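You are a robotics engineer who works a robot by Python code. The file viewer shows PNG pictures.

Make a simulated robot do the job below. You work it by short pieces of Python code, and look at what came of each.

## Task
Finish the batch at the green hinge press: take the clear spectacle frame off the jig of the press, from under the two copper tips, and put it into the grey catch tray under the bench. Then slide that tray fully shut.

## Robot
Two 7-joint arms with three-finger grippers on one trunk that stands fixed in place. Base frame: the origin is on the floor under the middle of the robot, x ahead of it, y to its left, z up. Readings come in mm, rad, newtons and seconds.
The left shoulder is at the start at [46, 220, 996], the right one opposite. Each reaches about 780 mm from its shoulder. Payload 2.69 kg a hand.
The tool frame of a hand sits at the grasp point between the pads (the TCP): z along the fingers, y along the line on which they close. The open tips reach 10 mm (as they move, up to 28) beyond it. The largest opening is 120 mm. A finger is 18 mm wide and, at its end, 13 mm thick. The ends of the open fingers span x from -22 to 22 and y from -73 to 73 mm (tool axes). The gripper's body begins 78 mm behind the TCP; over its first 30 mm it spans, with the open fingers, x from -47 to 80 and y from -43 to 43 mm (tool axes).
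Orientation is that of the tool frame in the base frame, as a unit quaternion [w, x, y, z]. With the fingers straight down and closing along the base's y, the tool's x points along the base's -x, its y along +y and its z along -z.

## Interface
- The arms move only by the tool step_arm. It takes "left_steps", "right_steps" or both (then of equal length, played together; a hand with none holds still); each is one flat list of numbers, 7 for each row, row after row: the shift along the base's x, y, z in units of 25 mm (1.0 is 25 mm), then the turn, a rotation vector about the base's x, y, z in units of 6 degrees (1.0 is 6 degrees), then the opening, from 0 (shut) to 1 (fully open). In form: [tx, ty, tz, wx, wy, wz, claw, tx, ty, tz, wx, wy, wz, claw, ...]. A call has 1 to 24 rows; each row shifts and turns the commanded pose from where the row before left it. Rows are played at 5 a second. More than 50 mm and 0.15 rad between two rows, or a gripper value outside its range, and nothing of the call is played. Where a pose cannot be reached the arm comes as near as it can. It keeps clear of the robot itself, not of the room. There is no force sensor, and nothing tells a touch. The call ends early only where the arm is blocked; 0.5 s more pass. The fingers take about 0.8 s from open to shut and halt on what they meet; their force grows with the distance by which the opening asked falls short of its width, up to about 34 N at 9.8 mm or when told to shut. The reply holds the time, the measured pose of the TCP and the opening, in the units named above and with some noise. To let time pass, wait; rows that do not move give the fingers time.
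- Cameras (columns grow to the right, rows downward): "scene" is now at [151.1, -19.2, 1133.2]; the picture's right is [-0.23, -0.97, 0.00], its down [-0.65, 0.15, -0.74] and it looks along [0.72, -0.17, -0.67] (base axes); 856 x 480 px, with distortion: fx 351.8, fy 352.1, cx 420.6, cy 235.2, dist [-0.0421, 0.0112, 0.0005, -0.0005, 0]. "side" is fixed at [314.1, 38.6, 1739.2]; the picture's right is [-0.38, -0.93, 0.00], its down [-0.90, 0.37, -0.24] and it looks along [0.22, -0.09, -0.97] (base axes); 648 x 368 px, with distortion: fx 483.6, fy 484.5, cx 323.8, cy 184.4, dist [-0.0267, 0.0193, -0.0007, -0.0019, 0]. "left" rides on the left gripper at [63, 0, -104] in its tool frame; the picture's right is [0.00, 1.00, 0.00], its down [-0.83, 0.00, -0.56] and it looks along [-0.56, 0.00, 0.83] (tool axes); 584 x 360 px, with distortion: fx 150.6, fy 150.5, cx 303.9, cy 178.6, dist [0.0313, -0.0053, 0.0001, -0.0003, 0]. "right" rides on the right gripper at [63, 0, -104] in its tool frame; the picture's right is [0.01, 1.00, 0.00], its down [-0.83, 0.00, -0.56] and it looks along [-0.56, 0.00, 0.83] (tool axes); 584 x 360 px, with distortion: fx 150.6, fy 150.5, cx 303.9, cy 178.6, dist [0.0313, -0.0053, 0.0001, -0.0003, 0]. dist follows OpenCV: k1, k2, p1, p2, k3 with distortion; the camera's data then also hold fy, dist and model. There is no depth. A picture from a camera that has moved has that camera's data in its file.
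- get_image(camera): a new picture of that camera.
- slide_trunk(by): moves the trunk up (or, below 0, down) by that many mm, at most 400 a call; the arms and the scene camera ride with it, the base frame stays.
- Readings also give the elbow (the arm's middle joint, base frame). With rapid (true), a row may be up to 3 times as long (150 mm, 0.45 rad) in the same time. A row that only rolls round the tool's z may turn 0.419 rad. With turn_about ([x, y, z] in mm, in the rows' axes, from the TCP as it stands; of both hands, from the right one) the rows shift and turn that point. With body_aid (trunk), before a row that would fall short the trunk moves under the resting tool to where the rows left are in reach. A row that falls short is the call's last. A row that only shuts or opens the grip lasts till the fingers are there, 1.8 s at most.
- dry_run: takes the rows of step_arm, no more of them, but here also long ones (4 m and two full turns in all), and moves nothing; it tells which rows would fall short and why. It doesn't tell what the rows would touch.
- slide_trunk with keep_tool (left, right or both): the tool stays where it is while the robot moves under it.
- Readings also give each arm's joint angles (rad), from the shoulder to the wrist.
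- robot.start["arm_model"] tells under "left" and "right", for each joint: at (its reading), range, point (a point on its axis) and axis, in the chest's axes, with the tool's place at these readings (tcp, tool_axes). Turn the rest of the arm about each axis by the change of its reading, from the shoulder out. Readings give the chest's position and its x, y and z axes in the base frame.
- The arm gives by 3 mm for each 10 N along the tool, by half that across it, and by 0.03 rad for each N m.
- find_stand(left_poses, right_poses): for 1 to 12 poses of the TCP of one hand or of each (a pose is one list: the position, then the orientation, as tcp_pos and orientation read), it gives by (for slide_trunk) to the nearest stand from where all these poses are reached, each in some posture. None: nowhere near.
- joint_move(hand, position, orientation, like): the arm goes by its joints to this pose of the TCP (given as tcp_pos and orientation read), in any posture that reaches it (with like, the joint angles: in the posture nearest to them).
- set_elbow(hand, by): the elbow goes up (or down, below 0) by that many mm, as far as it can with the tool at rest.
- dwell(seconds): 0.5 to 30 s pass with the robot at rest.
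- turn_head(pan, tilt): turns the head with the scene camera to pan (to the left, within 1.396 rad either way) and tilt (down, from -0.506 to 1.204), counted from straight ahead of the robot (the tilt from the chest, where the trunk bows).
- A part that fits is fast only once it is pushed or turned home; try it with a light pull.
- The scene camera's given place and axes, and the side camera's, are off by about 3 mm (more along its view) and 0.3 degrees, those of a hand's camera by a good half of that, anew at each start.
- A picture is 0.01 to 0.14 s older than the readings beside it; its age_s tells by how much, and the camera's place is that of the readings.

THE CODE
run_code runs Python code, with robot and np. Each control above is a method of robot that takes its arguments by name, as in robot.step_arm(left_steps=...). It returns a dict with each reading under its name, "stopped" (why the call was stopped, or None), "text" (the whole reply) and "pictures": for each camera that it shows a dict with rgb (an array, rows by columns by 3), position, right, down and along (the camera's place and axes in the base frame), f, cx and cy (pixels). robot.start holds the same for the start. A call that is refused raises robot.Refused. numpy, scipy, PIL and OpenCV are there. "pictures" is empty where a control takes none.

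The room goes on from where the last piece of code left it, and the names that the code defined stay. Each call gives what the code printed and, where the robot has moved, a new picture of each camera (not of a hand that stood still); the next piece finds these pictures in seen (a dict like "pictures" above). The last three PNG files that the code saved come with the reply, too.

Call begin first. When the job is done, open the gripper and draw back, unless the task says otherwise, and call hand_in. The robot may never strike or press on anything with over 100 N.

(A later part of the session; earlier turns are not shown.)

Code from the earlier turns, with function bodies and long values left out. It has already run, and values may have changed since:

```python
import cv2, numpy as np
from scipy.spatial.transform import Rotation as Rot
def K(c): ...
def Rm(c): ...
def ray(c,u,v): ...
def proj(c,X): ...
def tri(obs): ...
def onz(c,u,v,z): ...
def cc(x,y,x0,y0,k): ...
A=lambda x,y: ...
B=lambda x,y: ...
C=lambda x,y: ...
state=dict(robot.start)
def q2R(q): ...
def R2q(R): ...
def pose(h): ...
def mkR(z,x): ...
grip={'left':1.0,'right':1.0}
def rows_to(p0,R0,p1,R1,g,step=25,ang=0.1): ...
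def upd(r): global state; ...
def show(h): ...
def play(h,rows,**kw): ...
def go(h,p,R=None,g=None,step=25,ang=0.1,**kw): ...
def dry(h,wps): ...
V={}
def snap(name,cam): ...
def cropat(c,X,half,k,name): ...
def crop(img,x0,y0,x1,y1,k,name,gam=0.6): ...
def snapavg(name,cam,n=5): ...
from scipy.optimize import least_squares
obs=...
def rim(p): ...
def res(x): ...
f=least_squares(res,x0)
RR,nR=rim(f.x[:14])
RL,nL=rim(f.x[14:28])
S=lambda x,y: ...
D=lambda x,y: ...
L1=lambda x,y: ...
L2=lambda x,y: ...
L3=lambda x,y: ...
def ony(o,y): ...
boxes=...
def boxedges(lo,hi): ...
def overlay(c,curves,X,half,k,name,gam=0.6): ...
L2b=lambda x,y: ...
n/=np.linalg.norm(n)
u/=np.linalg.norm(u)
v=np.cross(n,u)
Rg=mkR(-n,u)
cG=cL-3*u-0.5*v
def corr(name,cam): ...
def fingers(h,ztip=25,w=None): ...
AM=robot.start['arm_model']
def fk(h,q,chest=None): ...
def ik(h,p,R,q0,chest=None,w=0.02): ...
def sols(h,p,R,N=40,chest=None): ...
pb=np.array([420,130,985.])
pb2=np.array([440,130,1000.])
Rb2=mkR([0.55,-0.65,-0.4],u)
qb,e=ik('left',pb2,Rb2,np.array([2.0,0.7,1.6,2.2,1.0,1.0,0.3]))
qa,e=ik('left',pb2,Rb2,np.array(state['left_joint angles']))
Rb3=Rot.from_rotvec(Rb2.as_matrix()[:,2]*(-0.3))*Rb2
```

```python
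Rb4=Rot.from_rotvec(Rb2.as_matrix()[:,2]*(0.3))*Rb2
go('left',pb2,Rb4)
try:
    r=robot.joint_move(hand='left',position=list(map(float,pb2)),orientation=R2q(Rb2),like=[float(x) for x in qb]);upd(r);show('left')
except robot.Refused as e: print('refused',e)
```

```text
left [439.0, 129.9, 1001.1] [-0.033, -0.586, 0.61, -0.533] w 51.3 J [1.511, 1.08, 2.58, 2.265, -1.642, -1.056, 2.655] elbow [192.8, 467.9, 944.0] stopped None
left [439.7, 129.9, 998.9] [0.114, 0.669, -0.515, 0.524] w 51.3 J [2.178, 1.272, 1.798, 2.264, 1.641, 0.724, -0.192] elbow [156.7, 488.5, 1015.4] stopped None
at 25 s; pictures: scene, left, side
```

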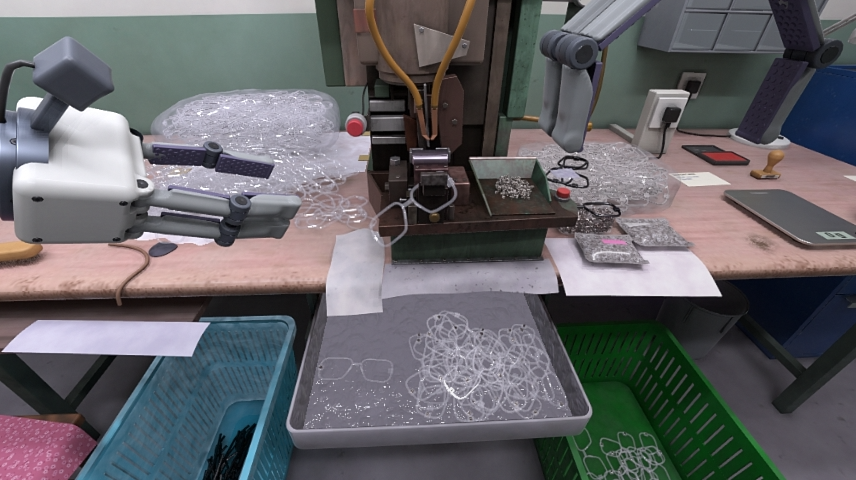

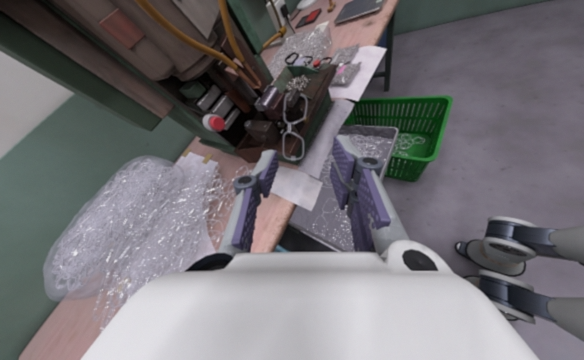

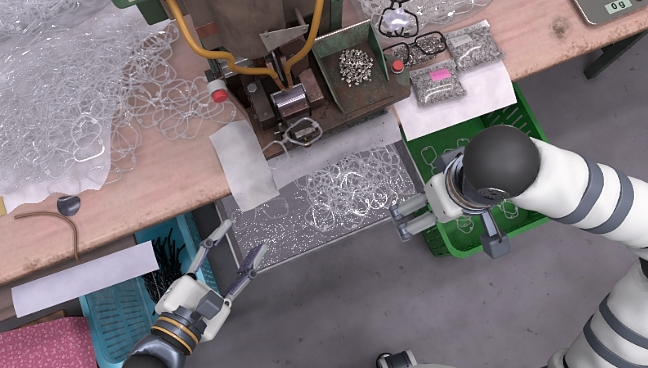

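```python
go('left',cG+n*120,Rg,g=0.55)
go('left',cG+n*60,Rg,step=12)
upd(robot.dwell(seconds=0.5));show('left');print(cG+n*60)
snapavg('l5','left');snapavg('s5','scene');snapavg('d5','side');corr('s5','scene');corr('d5','side')
rims=[(RR,(255,0,0)),(RL,(255,0,0))]
p,R=pose('left')
overlay(V['s5c'],fingers('left')+rims,cG,60,8,'a.png')
overlay(V['d5c'],fingers('left')+rims,cG,45,10,'b.png')
overlay(V['l5'],fingers('left')+rims,cG+30*u,95,5,'c.png')
```

```text
left [513.8, 69.7, 924.3] [-0.041, 0.742, -0.484, 0.461] w 65.9 J [2.128, 0.799, 1.606, 2.136, 0.932, 1.047, 0.389] elbow [266.8, 409.8, 1028.4] stopped None
left [558.9, 43.0, 888.8] [-0.045, 0.745, -0.482, 0.459] w 65.9 J [2.051, 0.658, 1.553, 1.934, 0.833, 0.963, 0.389] elbow [291.9, 376.3, 1012.4] stopped None
left [558.5, 43.0, 888.9] [-0.044, 0.745, -0.481, 0.46] w 65.9 J [2.049, 0.66, 1.553, 1.936, 0.831, 0.963, 0.391] elbow [291.9, 376.3, 1012.4] stopped None
[557.64332487  45.31368141 888.84965126]
a.png 327 169 8
b.png 227 111 10
c.png 209 21 5
at 29 s; pictures: scene, left, side, a.png, b.png, c.png
```

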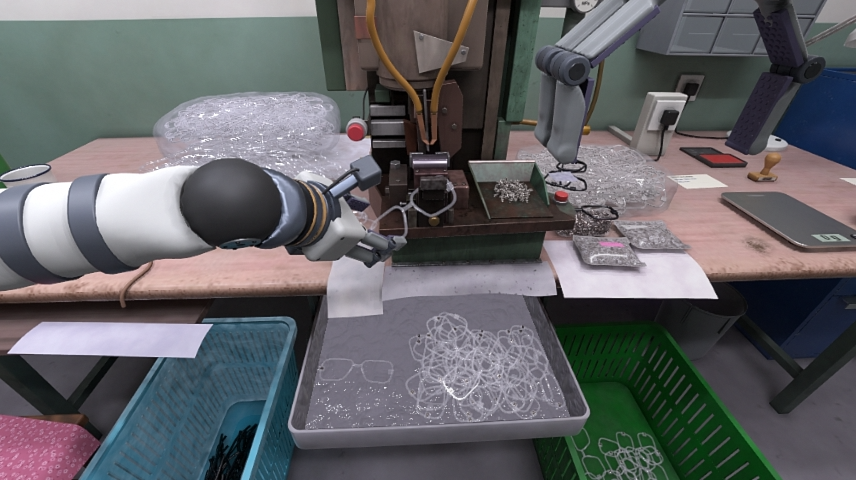

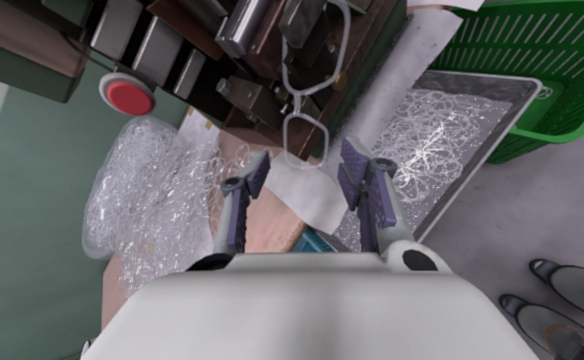

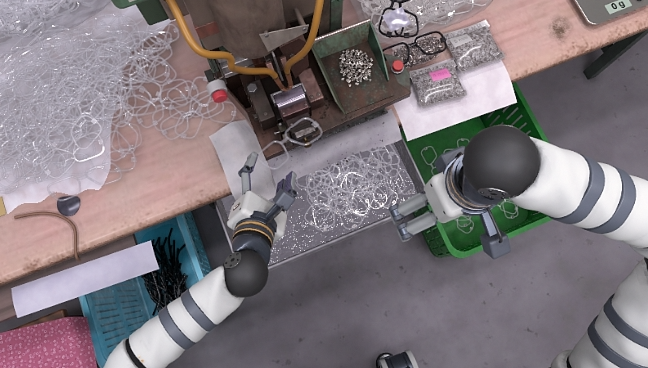

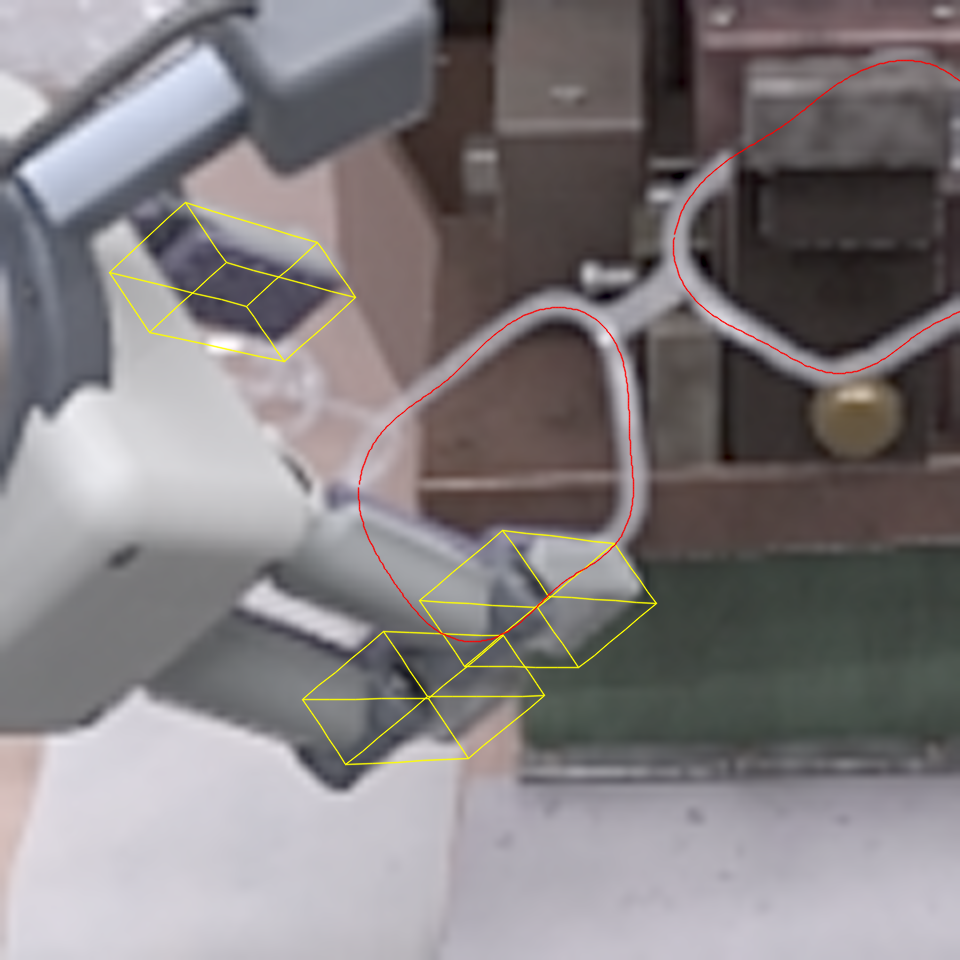

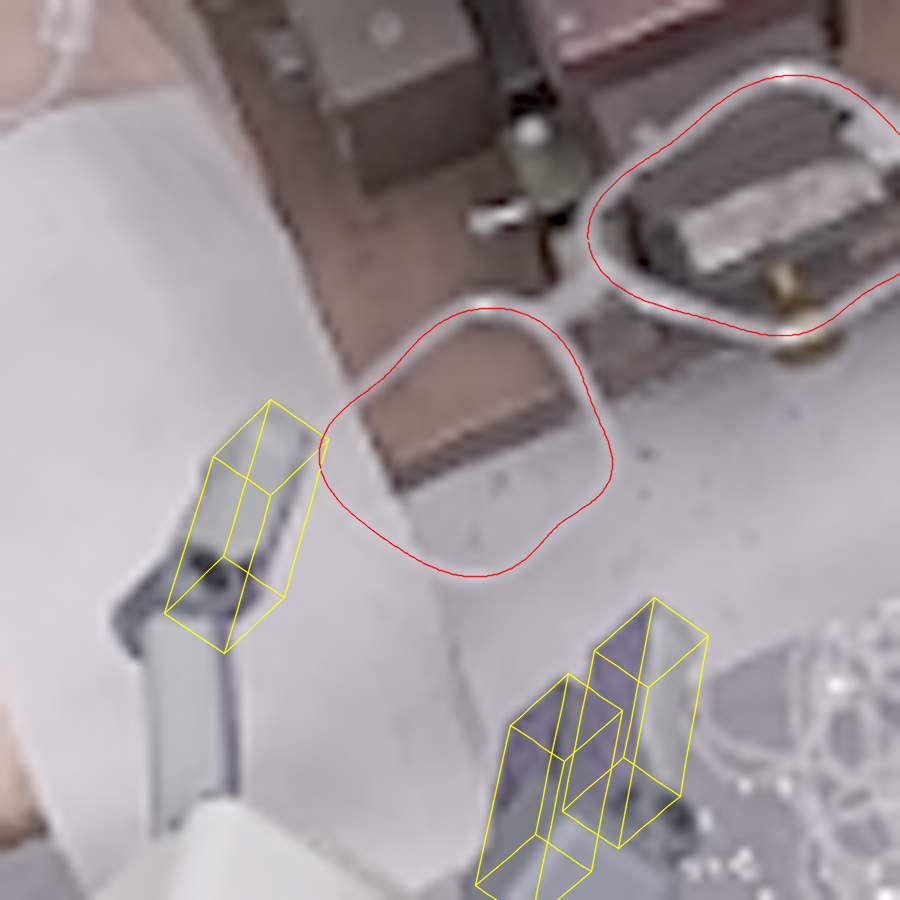

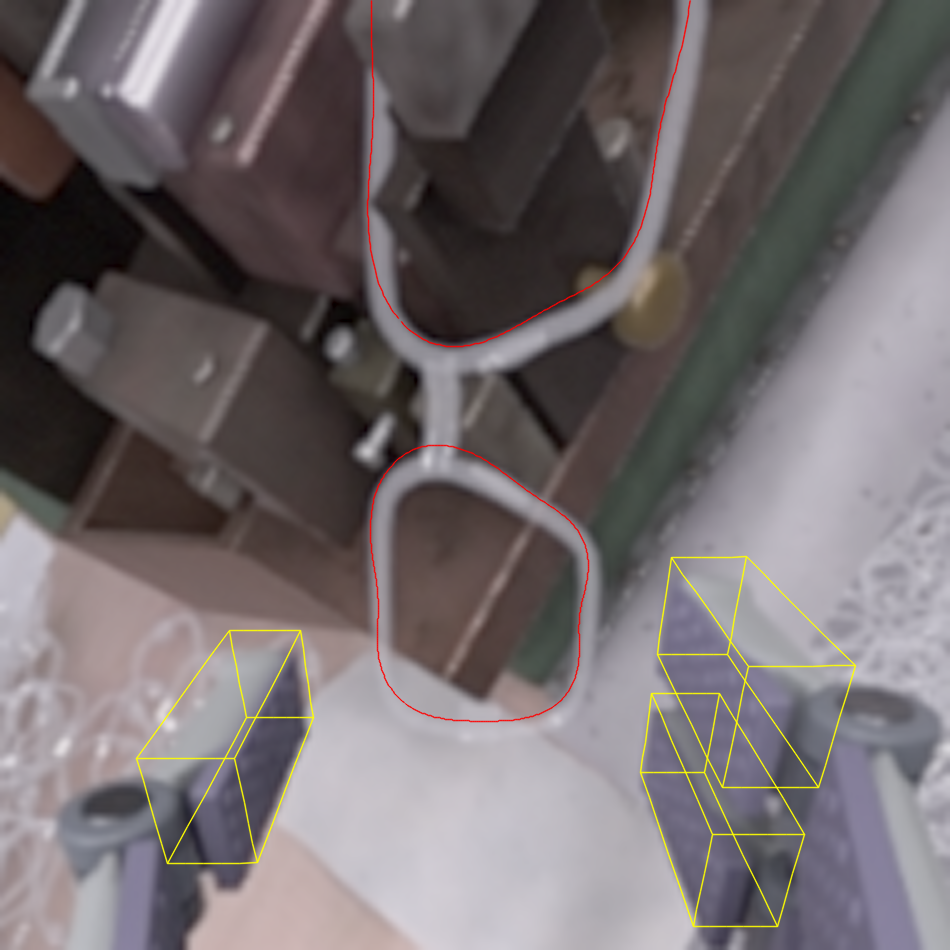

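```python
obs['l5']=((209,21,5),[(380,100),(382,250),(392,310),(420,350),(460,362),(520,348),(570,320),(625,285),(655,220),(675,120),(695,20)],
 [(440,461),(400,478),(382,520),(382,580),(385,660),(405,712),(470,733),(545,727),(583,690),(592,620),(594,560),(565,522),(500,484)])
obs['l4']=((203,29,5),[(432,120),(432,220),(445,270),(485,295),(540,280),(605,245),(632,190),(648,110),(658,30)],
 [(480,372),(445,383),(432,430),(432,500),(440,565),(480,595),(555,592),(590,560),(594,500),(594,445),(560,410),(520,387)])
names=list(obs)
rays={(n_,j):np.array([ray(V[n_],*cc(x,y,*obs[n_][0]))[1] for x,y in obs[n_][1+j]]) for n_ in names for j in (0,1)}
def camfix(name,x):
    c=dict(V[name]);M=Rm(c)
    if name[0]=='l':
        c['position']=c['position']+M.T@x[34:37]; dR=Rot.from_rotvec(M.T@x[37:40]/1000).as_matrix()
    else:
        c['position']=c['position']+(x[28:31] if name[0]=='s' else x[31:34]);dR=np.eye(3)
    M2=M@dR.T;c['right'],c['down'],c['along']=M2
    return c,dR
def res(x):
    out=[]
    cs={n_:camfix(n_,x) for n_ in names}
    for j in (0,1):
        Cv,_=rim(x[14*j:14*j+14])
        for n_ in names:
            c,dR=cs[n_]
            d=np.linalg.norm(np.cross((Cv-c['position'])[None],(rays[n_,j]@dR.T)[:,None]),axis=2)
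            out+=list(d.min(1))
    return np.array(out+list(x[28:34]*0.25)+list(x[34:37]*0.5)+list(x[37:40]*0.25))
f2=least_squares(res,np.r_[f.x,np.zeros(6)])
print(np.sqrt(np.mean(f2.fun**2)),f2.x.round(2))
X2=f2.x
RR,nR=rim(X2[:14]);RL,nL=rim(X2[14:28]);print(nR,nL)
cf=lambda nm:camfix(nm,X2)[0]
S=lambda x,y:(cf('s2'),*cc(x,y,352,143,8))
D=lambda x,y:(cf('d2'),*cc(x,y,250,101,12))
L1=lambda x,y:(cf('l1'),*cc(x,y,202,82,6))
L2=lambda x,y:(cf('l2'),*cc(x,y,278,151,12))
L3=lambda x,y:(cf('l3'),*cc(x,y,274,113,8))
L5=lambda x,y:(cf('l5'),*cc(x,y,209,21,5))
for k,v_ in {'top front left':[S(552,272),D(560,448),L2(400,822),L1(405,655)],
'top back left':[S(552,252),D(532,382),L2(475,815),L5(348,28)],
'top front right':[S(765,268),D(795,350),L2(340,862),L1(245,672)],
'top back right':[S(765,250),D(770,305)],
'head bottom front left':[S(552,348),L1(405,600),L2(385,705),L5(465,135)],
'post bottom left':[S(572,430),L2(445,560),L3(430,622),L5(512,230)],
'post bottom right':[S(745,428),L5(608,45)],
'plate corner':[S(220,675),D(195,685),L1(685,328),L3(540,65),L5(447,678)],
'brass':[S(657,608),L1(355,420),L3(365,490),L5(655,300)],
'block front left top':[S(505,225),D(400,195),L1(510,680),L5(242,160)],
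}.items(): print(k,*tri(v_))
rims=[(RR,(255,0,0)),(RL,(255,0,0))]
overlay(cf('l5'),fingers('left',21)+rims+[(e,(0,255,0)) for k in ('head','neck') for e in boxedges(*boxes[k])],cG+50*u,95,5,'c.png')
```

```text
0.6296276933754278 [ 6.0642e+02 -4.5770e+01  9.0403e+02 -1.3600e+00  6.8000e-01  2.8550e+01
  3.0000e+00  2.3800e+00  1.4200e+00  5.0000e-01  1.4200e+00 -8.5000e-01
  3.8000e-01  7.1000e-01  6.0159e+02  1.9940e+01  8.5385e+02 -1.2600e+00
  6.7000e-01  2.8200e+01  8.0000e-02  3.9300e+00  1.4400e+00 -1.5000e-01
  2.8000e-01 -1.8400e+00  3.6000e-01  6.1000e-01  5.8000e-01 -6.7000e-01
 -8.4000e-01 -1.6800e+00 -3.4200e+00 -2.9900e+00 -2.1000e-01 -1.9000e+00
  1.2800e+00  1.2000e+00 -2.0000e-01  1.1000e-01]
[-0.74753486  0.3717942   0.55041867] [-0.72303255  0.38601608  0.57290097]
top front left [590.2 -25.2 937.6] [1.3, 1.7, 0.7, 3.1]
top back left [599.9 -26.3 937.4] [0.6, 0.2, 0.6, 1.0]
top front right [590.7 -62.3 937.8] [0.3, 1.5, 1.3, 1.7]
top back right [597.8 -62.9 937.6] [0.0, 0.0]
head bottom front left [589.4 -25.2 924.4] [1.2, 1.9, 0.7, 0.5]
post bottom left [597.5 -30.  904.7] [0.5, 1.6, 0.7, 1.0]
post bottom right [600.6 -61.2 902.3] [0.1, 0.1]
plate corner [605.2  35.8 849.5] [0.8, 0.8, 0.4, 0.6, 0.3]
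brass [591.8 -45.2 870.7] [0.2, 0.1, 0.9, 0.8]
block front left top [639.9 -19.8 924.3] [0.4, 0.3, 0.3, 0.9]
c.png 209 0 5
at 29 s; pictures: c.png
```

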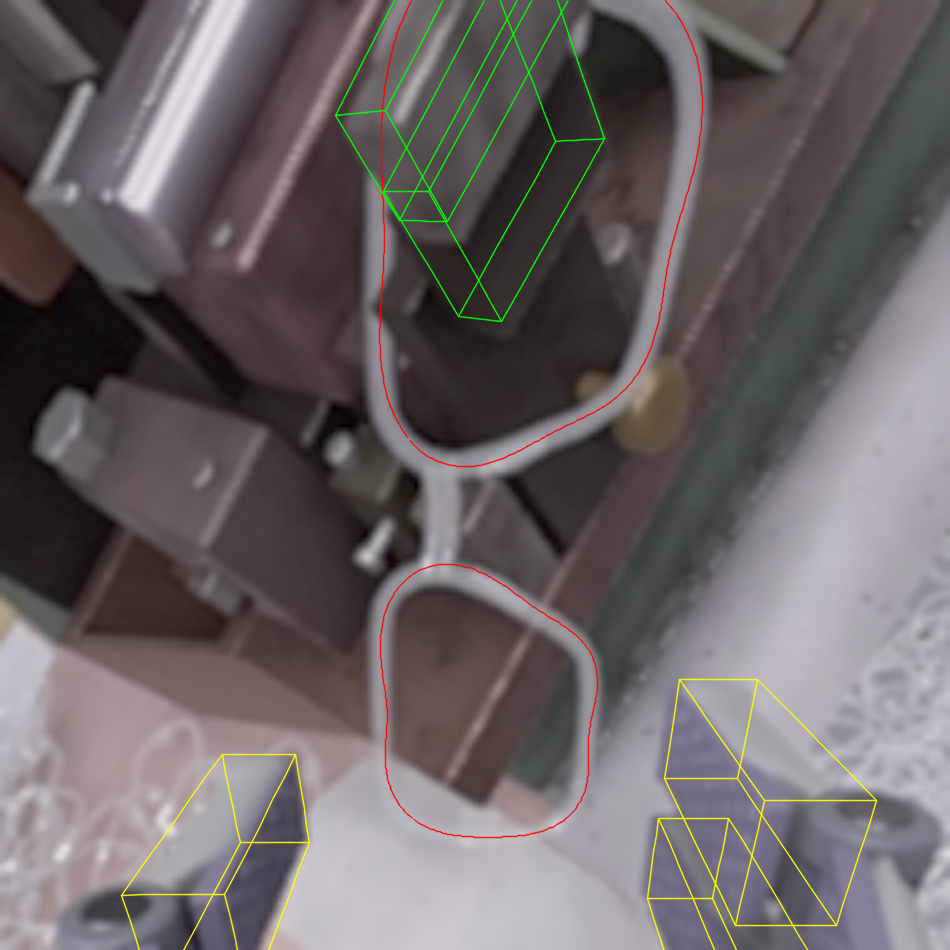

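```python
boxes={'head':([589.5,-62.5,924],[600,-25.3,937.6]),'neck':([597.5,-59,904.5],[608.7,-29.5,924]),'low':([608,-63,850],[621,-25,905]),'low2':([608,-59,900],[618,-29.5,912]),'base':([620,-66,850],[640,-22,902]),'blk':([640,-66,850],[680,-20,924.5]),'brass':([588,-52,863],[606,-38,877])}
cR=X2[:3];cL=X2[14:17]
def onplane(o,c,n):
    p,d=ray(*o);return p+d*((c-p)@n)/(d@n)
lug=np.array([onplane(D(x,y),cR,nR) for x,y in [(755,275),(775,292),(795,310)]]);print(lug.round(1))
PT=np.r_[RR[::4],lug]
def clear(P,det=False):
    out={}
    for k,(lo,hi) in boxes.items():
        q=np.maximum(np.array(lo)-P,P-np.array(hi))
        d=np.linalg.norm(np.maximum(q,0),axis=1)+np.minimum(q.max(1),0)
        out[k]=d.min()-2
    return {k:round(float(x),1) for k,x in out.items()} if det else min(out.values())
print(clear(PT,True))
from scipy.optimize import minimize
def tf(P,d,w): return Rot.from_rotvec(w).apply(P-cR)+cR+d
for rot in (0,1):
    x=np.zeros(5)
    for dz in range(0,70,5):
        def cost(y):
            w=y[2:]/60*rot
            return -min(clear(tf(PT,[y[0],y[1],dz],w)),10)+0.01*np.sum((y-x)**2)+0.002*np.sum(y[2:]**2)
        x=minimize(cost,x+0.1,method='Nelder-Mead',options=dict(initial_simplex=np.r_[[x],x+2*np.eye(5)],maxiter=500)).x
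        print(rot,dz,x.round(1),round(clear(tf(PT,[x[0],x[1],dz],x[2:]/60*rot)),1))
```

```text
[[609.2 -64.7 920.6]
 [606.4 -66.8 918.2]
 [603.5 -68.8 915.6]]
{'head': 7.6, 'neck': 3.7, 'low': 2.4, 'low2': 1.6, 'base': 2.7, 'blk': 15.6, 'brass': 1.8}
0 0 [ 0.3  0.1 -0.   0.  -0. ] 1.8
0 5 [-1.1  0.1  0.1 -0.   0.5] 3.8
0 10 [-2.2 -0.5  0.2 -0.1  0.4] 4.3
0 15 [-1.8  0.1 -0.2 -0.3  0.2] 4.2
0 20 [-3.3  2.8 -0.2  0.  -0. ] 1.5
0 25 [-13.2  -1.6   2.2   2.8   3.2] 6.1
0 30 [-12.3   1.2   1.8   2.4   2.6] 7.5
0 35 [-18.6   9.7   1.    0.5   0.4] 10.0
0 40 [-19.7  10.6   0.8   0.5   0.3] 10.0
0 45 [-19.8  10.6   0.7   0.4   0.3] 10.0
0 50 [-19.8  10.6   0.6   0.3   0.2] 10.0
0 55 [-19.8  10.6   0.5   0.3   0.2] 10.0
0 60 [-19.8  10.6   0.4   0.2   0.1] 11.2
0 65 [-19.8  10.6   0.3   0.2   0.1] 13.9
1 0 [2.3 2.7 6.7 7.5 0.8] 4.8
1 5 [2.1 1.5 8.8 8.9 3.3] 6.5
1 10 [ 0.5  1.2  7.9 11.6  2.1] 6.4
1 15 [-3.9  0.3 10.7 17.6  7.2] 7.3
1 20 [-4.7 -0.6 13.2 17.  10.8] 8.5
1 25 [-8.5 -3.6  6.3 13.3  7.6] 7.9
1 30 [-10.8   2.   -3.1   9.5   5. ] 8.1
1 35 [-15.9  10.2  -2.5   8.3   2.5] 10.0
1 40 [-17.1  11.   -1.9   7.2   2.3] 10.0
1 45 [-17.3  11.1  -1.5   6.1   1.9] 10.0
1 50 [-17.5  11.3  -1.2   5.1   1.6] 10.0
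1 55 [-17.7  11.4  -1.    4.3   1.4] 10.0
1 60 [-17.7  11.4  -0.8   3.6   1.1] 11.0
1 65 [-17.7  11.4  -0.7   3.    1. ] 13.6
at 29 s; pictures: none, as the robot has not moved
```

```python
xs=np.arange(2,-26,-2)
print('   ',xs)
for dz in range(0,44,3):
    print(dz,[int(round(max(clear(tf(PT,[x,y,dz],[0,0,0])) for y in (-1,0,1)))) for x in xs])
cG=cL-1*u-0.5*v
go('left',cG+n*35,Rg,step=8)
go('left',cG+n*17,Rg,step=5)
upd(robot.dwell(seconds=0.5));show('left');print(cG+n*17)
snapavg('l6','left');snapavg('s6','scene');snapavg('d6','side')
overlay(cf('s6'),fingers('left',21)+rims,cG,50,9,'a.png')
overlay(cf('d6'),fingers('left',21)+rims,cG,45,10,'b.png')
overlay(cf('l6'),fingers('left',21)+rims,cG+30*u,95,5,'c.png')
```

```text
[  2   0  -2  -4  -6  -8 -10 -12 -14 -16 -18 -20 -22 -24]
0 [2, 2, 0, 0, 0, 0, 0, -1, -3, -5, -7, -6, -5, -6]
3 [2, 3, 2, 2, 2, 1, 1, -1, -3, -5, -6, -6, -5, -6]
6 [2, 3, 4, 4, 3, 1, 1, -1, -3, -4, -4, -4, -4, -5]
9 [2, 3, 4, 4, 3, 1, 1, -1, -2, -2, -2, -2, -3, -4]
12 [2, 3, 4, 4, 3, 1, 1, -1, -1, -1, -1, -1, -3, -5]
15 [2, 3, 4, 4, 3, 1, 1, 1, 1, 1, 1, -1, -3, -5]
18 [2, 2, 2, 2, 2, 2, 1, 1, 1, 1, 1, -1, -3, -5]
21 [-1, -1, -1, 1, 2, 3, 3, 3, 3, 3, 1, -1, -3, -5]
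24 [-3, -2, -1, 1, 2, 4, 4, 5, 5, 3, 1, -1, -3, -3]
27 [-3, -2, -1, 1, 2, 4, 5, 6, 5, 3, 1, 0, -1, -1]
30 [-3, -2, -1, 1, 2, 4, 6, 7, 6, 4, 2, 1, 1, 1]
33 [-4, -3, -1, 1, 2, 4, 5, 5, 5, 5, 4, 4, 3, 3]
36 [-5, -3, -1, 1, 2, 2, 2, 2, 2, 3, 4, 5, 6, 6]
39 [-5, -3, -1, -1, -1, -1, -1, -1, 0, 2, 3, 5, 6, 8]
42 [-5, -3, -3, -3, -3, -3, -3, -1, 0, 2, 3, 5, 6, 8]
left [574.4, 33.6, 872.5] [-0.041, 0.743, -0.484, 0.46] w 65.9 J [1.995, 0.609, 1.562, 1.845, 0.808, 0.923, 0.353] elbow [301.5, 363.8, 999.9] stopped None
left [588.8, 27.5, 863.3] [-0.041, 0.743, -0.485, 0.46] w 65.9 J [1.977, 0.567, 1.55, 1.766, 0.798, 0.887, 0.337] elbow [306.7, 354.3, 993.8] stopped None
left [588.6, 27.5, 863.5] [-0.041, 0.742, -0.485, 0.461] w 65.9 J [1.977, 0.567, 1.55, 1.768, 0.798, 0.887, 0.337] elbow [306.7, 354.3, 993.8] stopped None
[588.81563526  26.93847668 862.67612565]
a.png 338 179 9
b.png 228 110 10
c.png 210 33 5
at 32 s; pictures: scene, left, side, a.png, b.png, c.png
```

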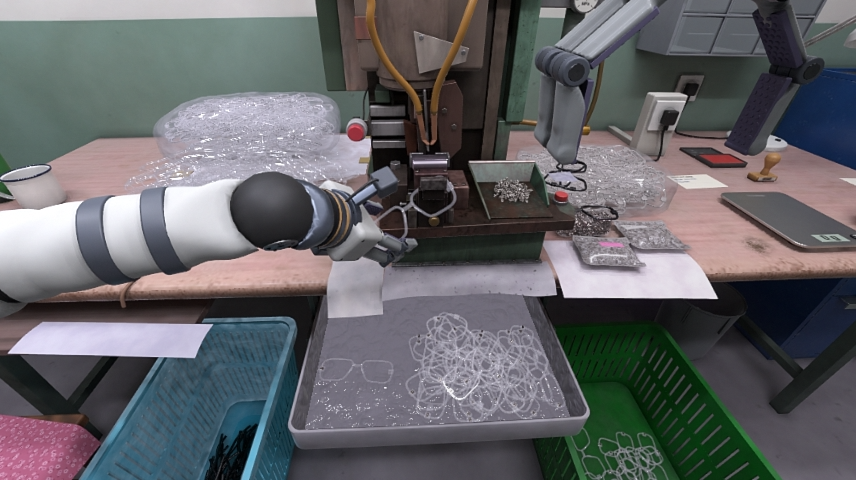

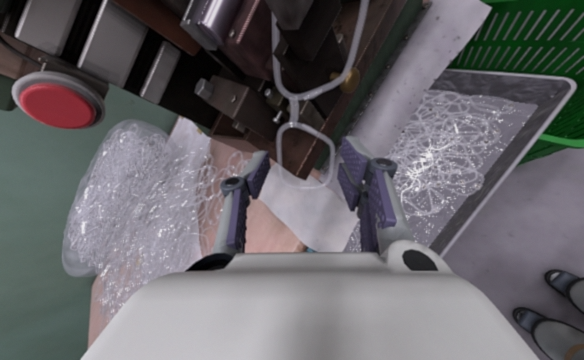

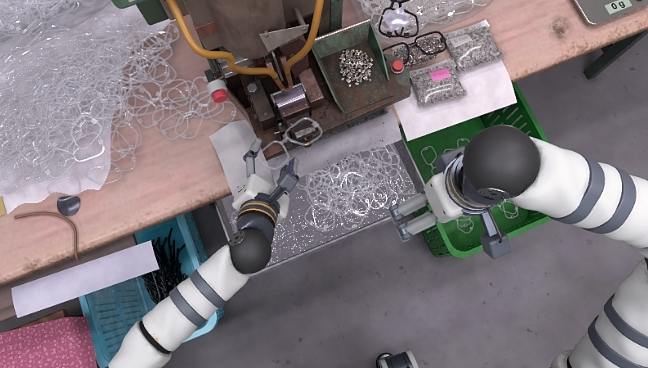

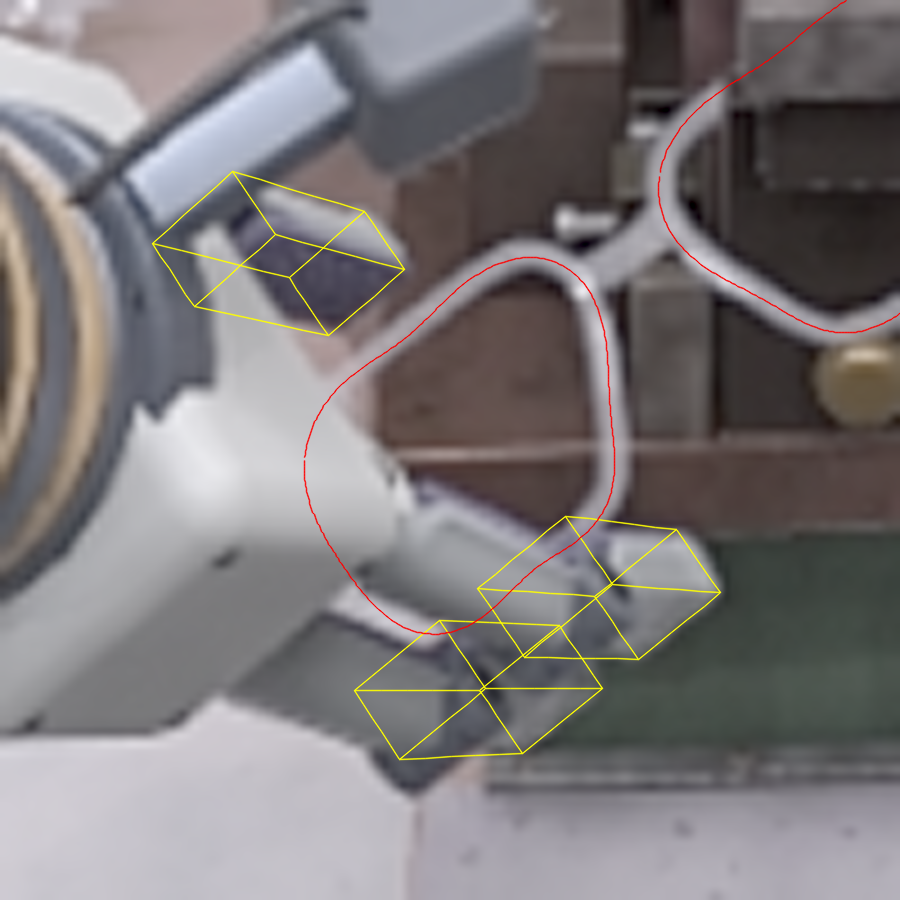

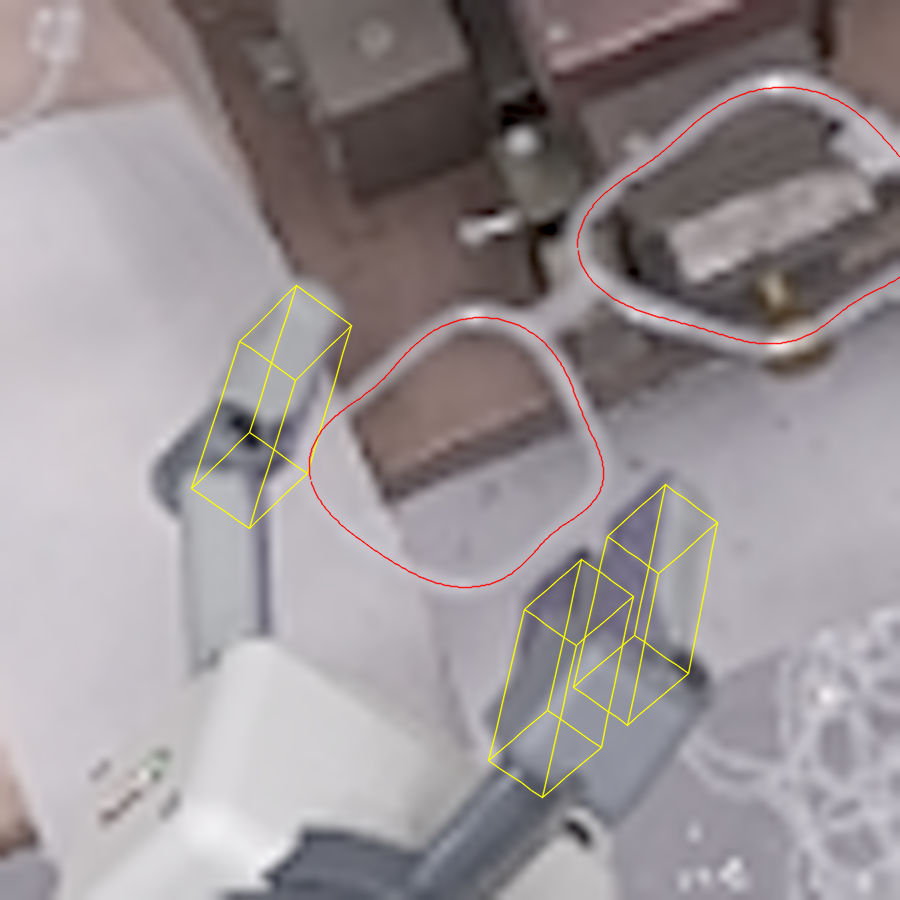

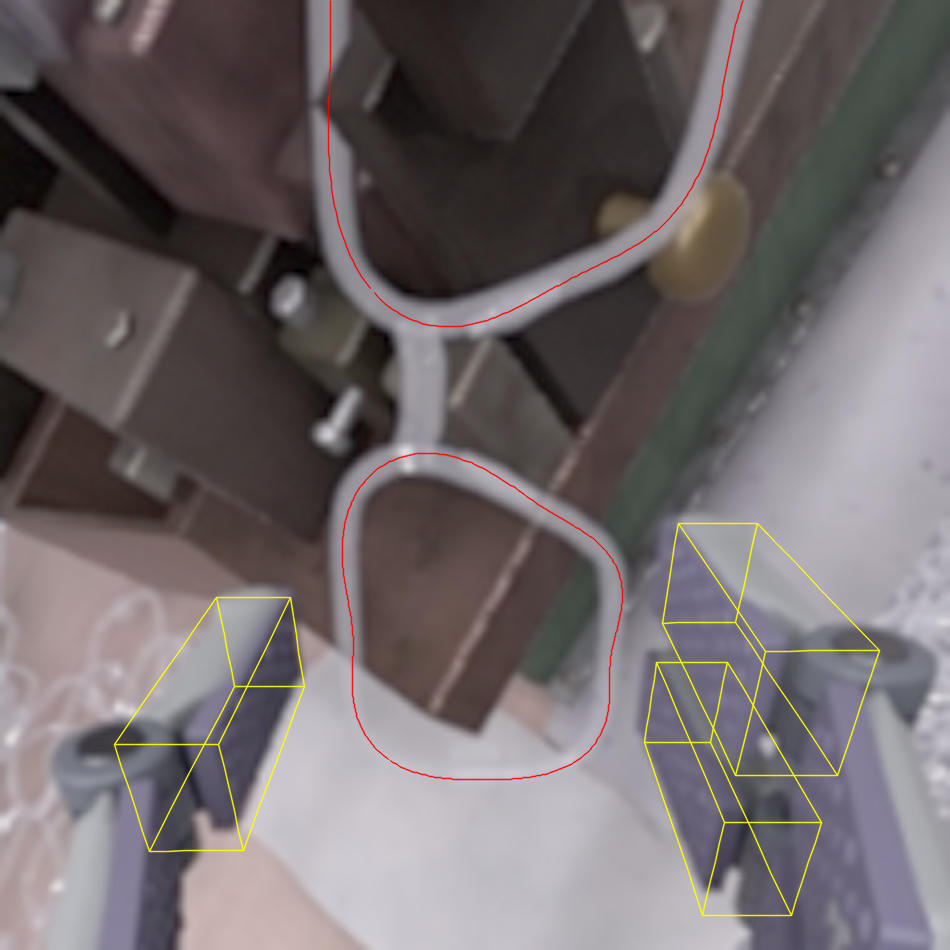

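```python
def hold(h,g,nrows=4):
    grip[h]=g; r=play(h,[[0,0,0,0,0,0,g]]*nrows); show(h)
go('left',cG+n*15,Rg,step=3)
hold('left',55/120,3)
hold('left',45/120,5)
snapavg('l7','left');snapavg('s7','scene');snapavg('d7','side')
overlay(cf('s7'),rims,cG+30*u,50,9,'a.png')
overlay(cf('d7'),rims,cG+30*u,45,10,'b.png')
overlay(cf('l7'),rims,cG+30*u,95,5,'c.png')
```

```text
left [590.8, 26.2, 860.9] [-0.043, 0.744, -0.481, 0.461] w 65.9 J [1.974, 0.557, 1.55, 1.758, 0.787, 0.89, 0.349] elbow [306.8, 348.4, 993.7] stopped None
left [590.8, 26.2, 861.0] [-0.043, 0.744, -0.481, 0.461] w 55.4 J [1.974, 0.557, 1.55, 1.758, 0.787, 0.89, 0.349] elbow [306.8, 348.4, 993.7] stopped None
left [590.8, 26.2, 860.9] [-0.043, 0.744, -0.481, 0.461] w 52.0 J [1.974, 0.557, 1.55, 1.758, 0.787, 0.89, 0.349] elbow [306.8, 348.4, 993.7] stopped None
a.png 353 166 9
b.png 238 101 10
c.png 210 33 5
at 35 s; pictures: scene, left, side, a.png, b.png, c.png
```

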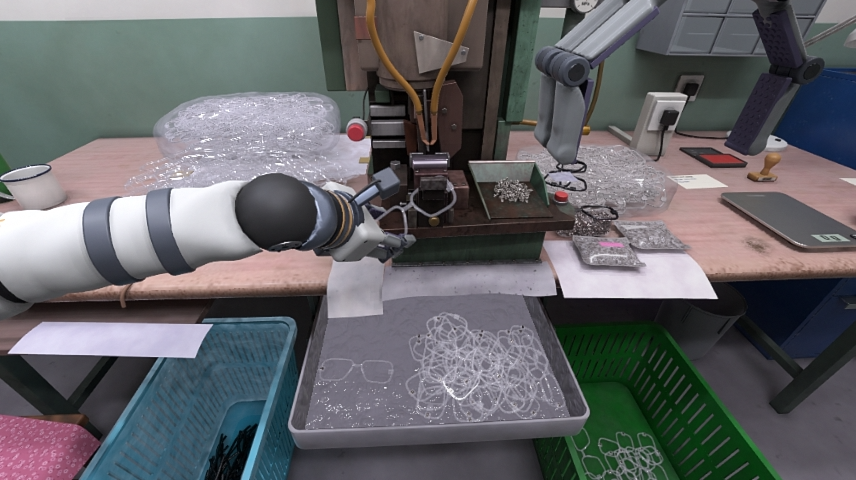

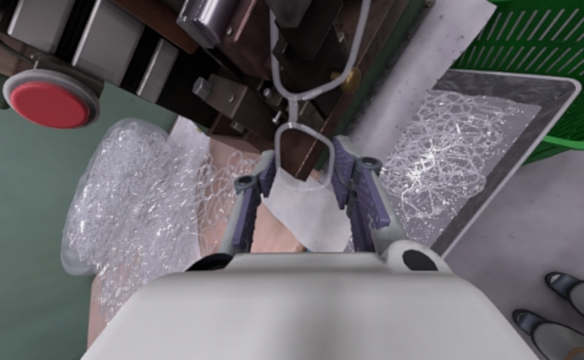

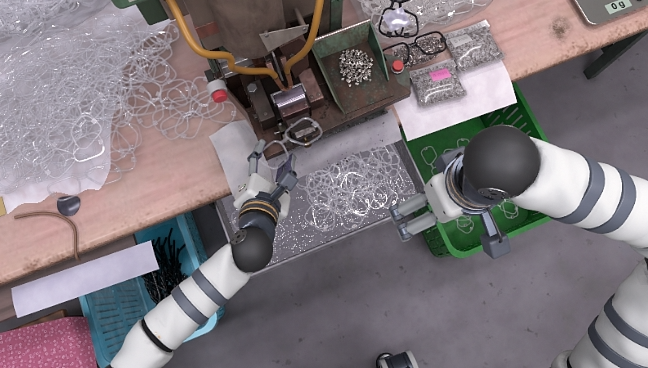

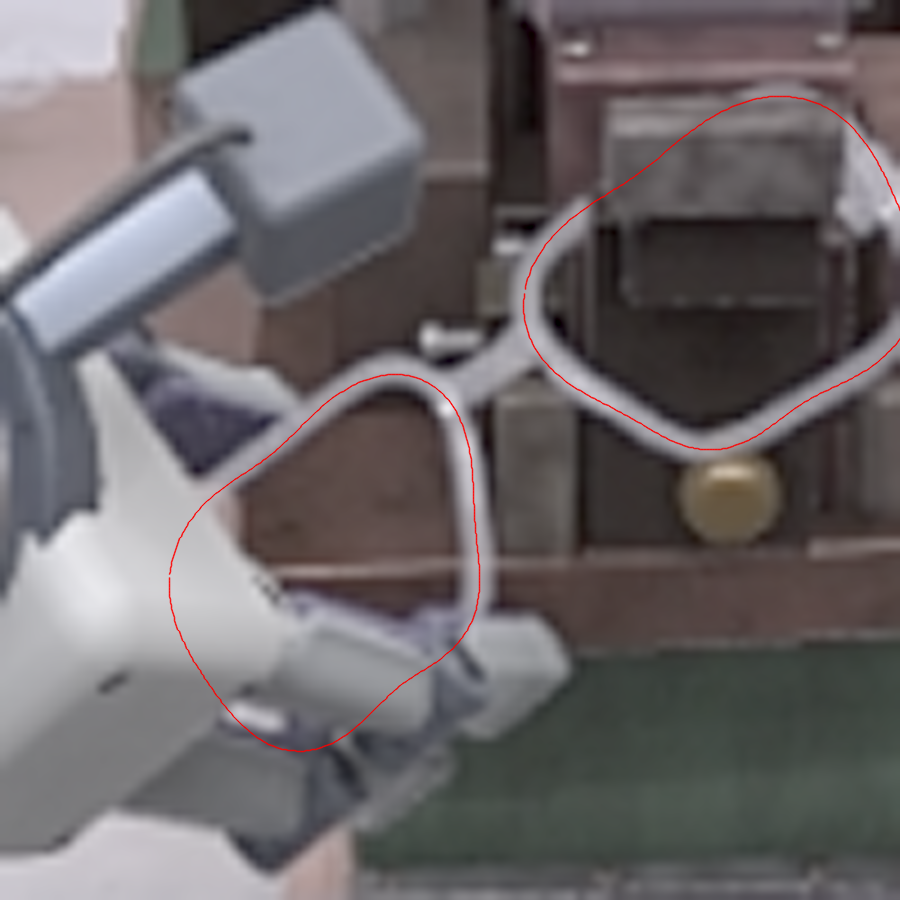

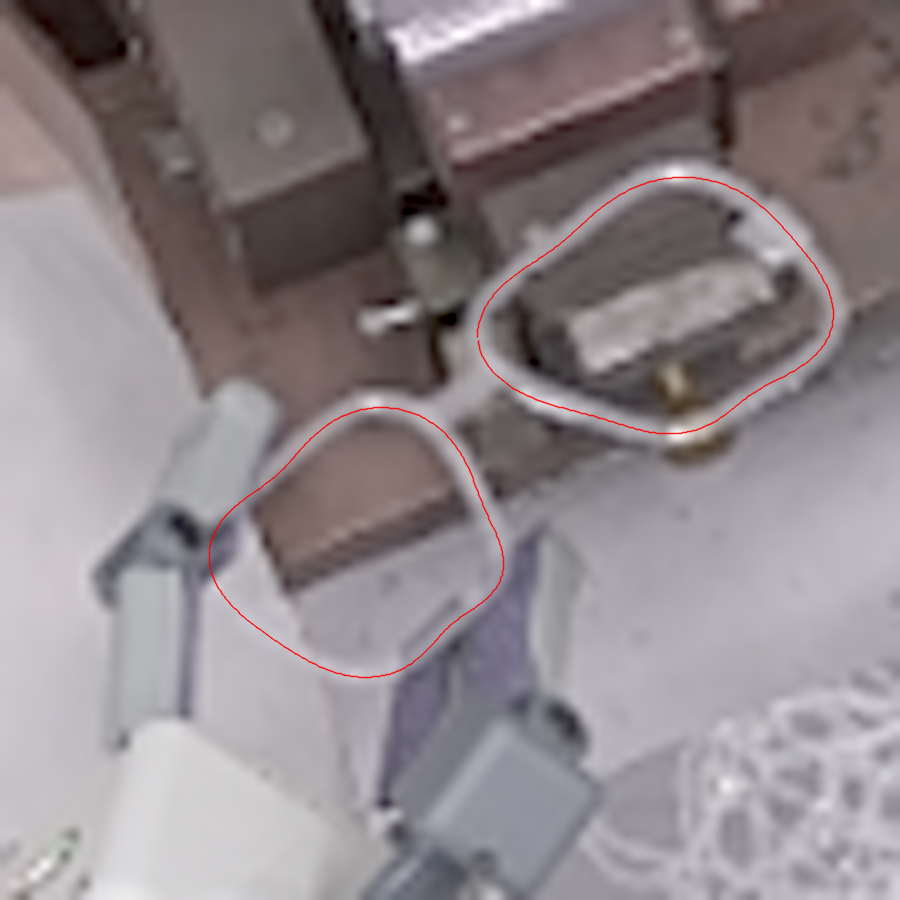

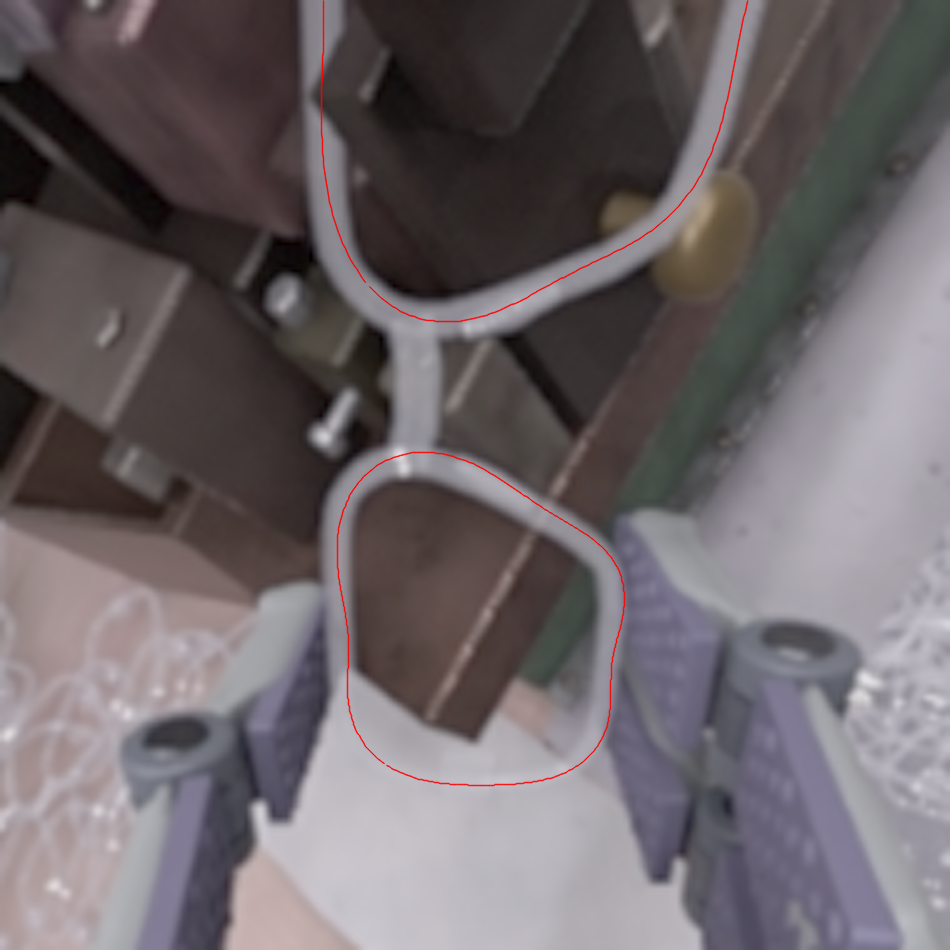

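```python
pG,RG=pose('left')
toolR=RG.inv().apply(RR-pG);toolL=RG.inv().apply(RL-pG);toolPT=RG.inv().apply(PT-pG)
def held():
    p,R=pose('left');return [(R.apply(toolR)+p,(255,0,0)),(R.apply(toolL)+p,(255,0,0))]
def rel(h,ds,step=3):
    rows=[]
    for d in ds:
        d=np.array(d,float);k=max(1,int(np.ceil(np.linalg.norm(d)/step)))
        rows+=[list(map(float,d/k/25))+[0,0,0,grip[h]]]*k
    r=play(h,rows);show(h)
def look(tag):
    snapavg('l'+tag,'left',3);snapavg('s'+tag,'scene',3);snapavg('d'+tag,'side',3)
    p,R=pose('left');X=p+R.apply([40,0,15])
    print('moved',(p-pG).round(1),clear(R.apply(toolPT)+p,True))
    overlay(cf('s'+tag),held(),X,50,9,'a.png');overlay(cf('d'+tag),held(),X,45,10,'b.png');overlay(cf('l'+tag),held(),X,95,5,'c.png')
rel('left',[(-2.5,0,7),(-1,0,7)])
look('8')
```

```text
left [588.8, 27.3, 875.3] [-0.043, 0.744, -0.481, 0.461] w 51.7 J [2.004, 0.56, 1.557, 1.772, 0.822, 0.909, 0.34] elbow [303.5, 352.8, 1002.1] stopped None
moved [-2.   1.1 14.4] {'head': 3.4, 'neck': 5.1, 'low': 5.1, 'low2': 7.7, 'base': 11.4, 'blk': 18.7, 'brass': 16.2}
a.png 357 154 9
b.png 240 97 10
c.png 208 20 5
at 36 s; pictures: scene, left, side, a.png, b.png, c.png
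```

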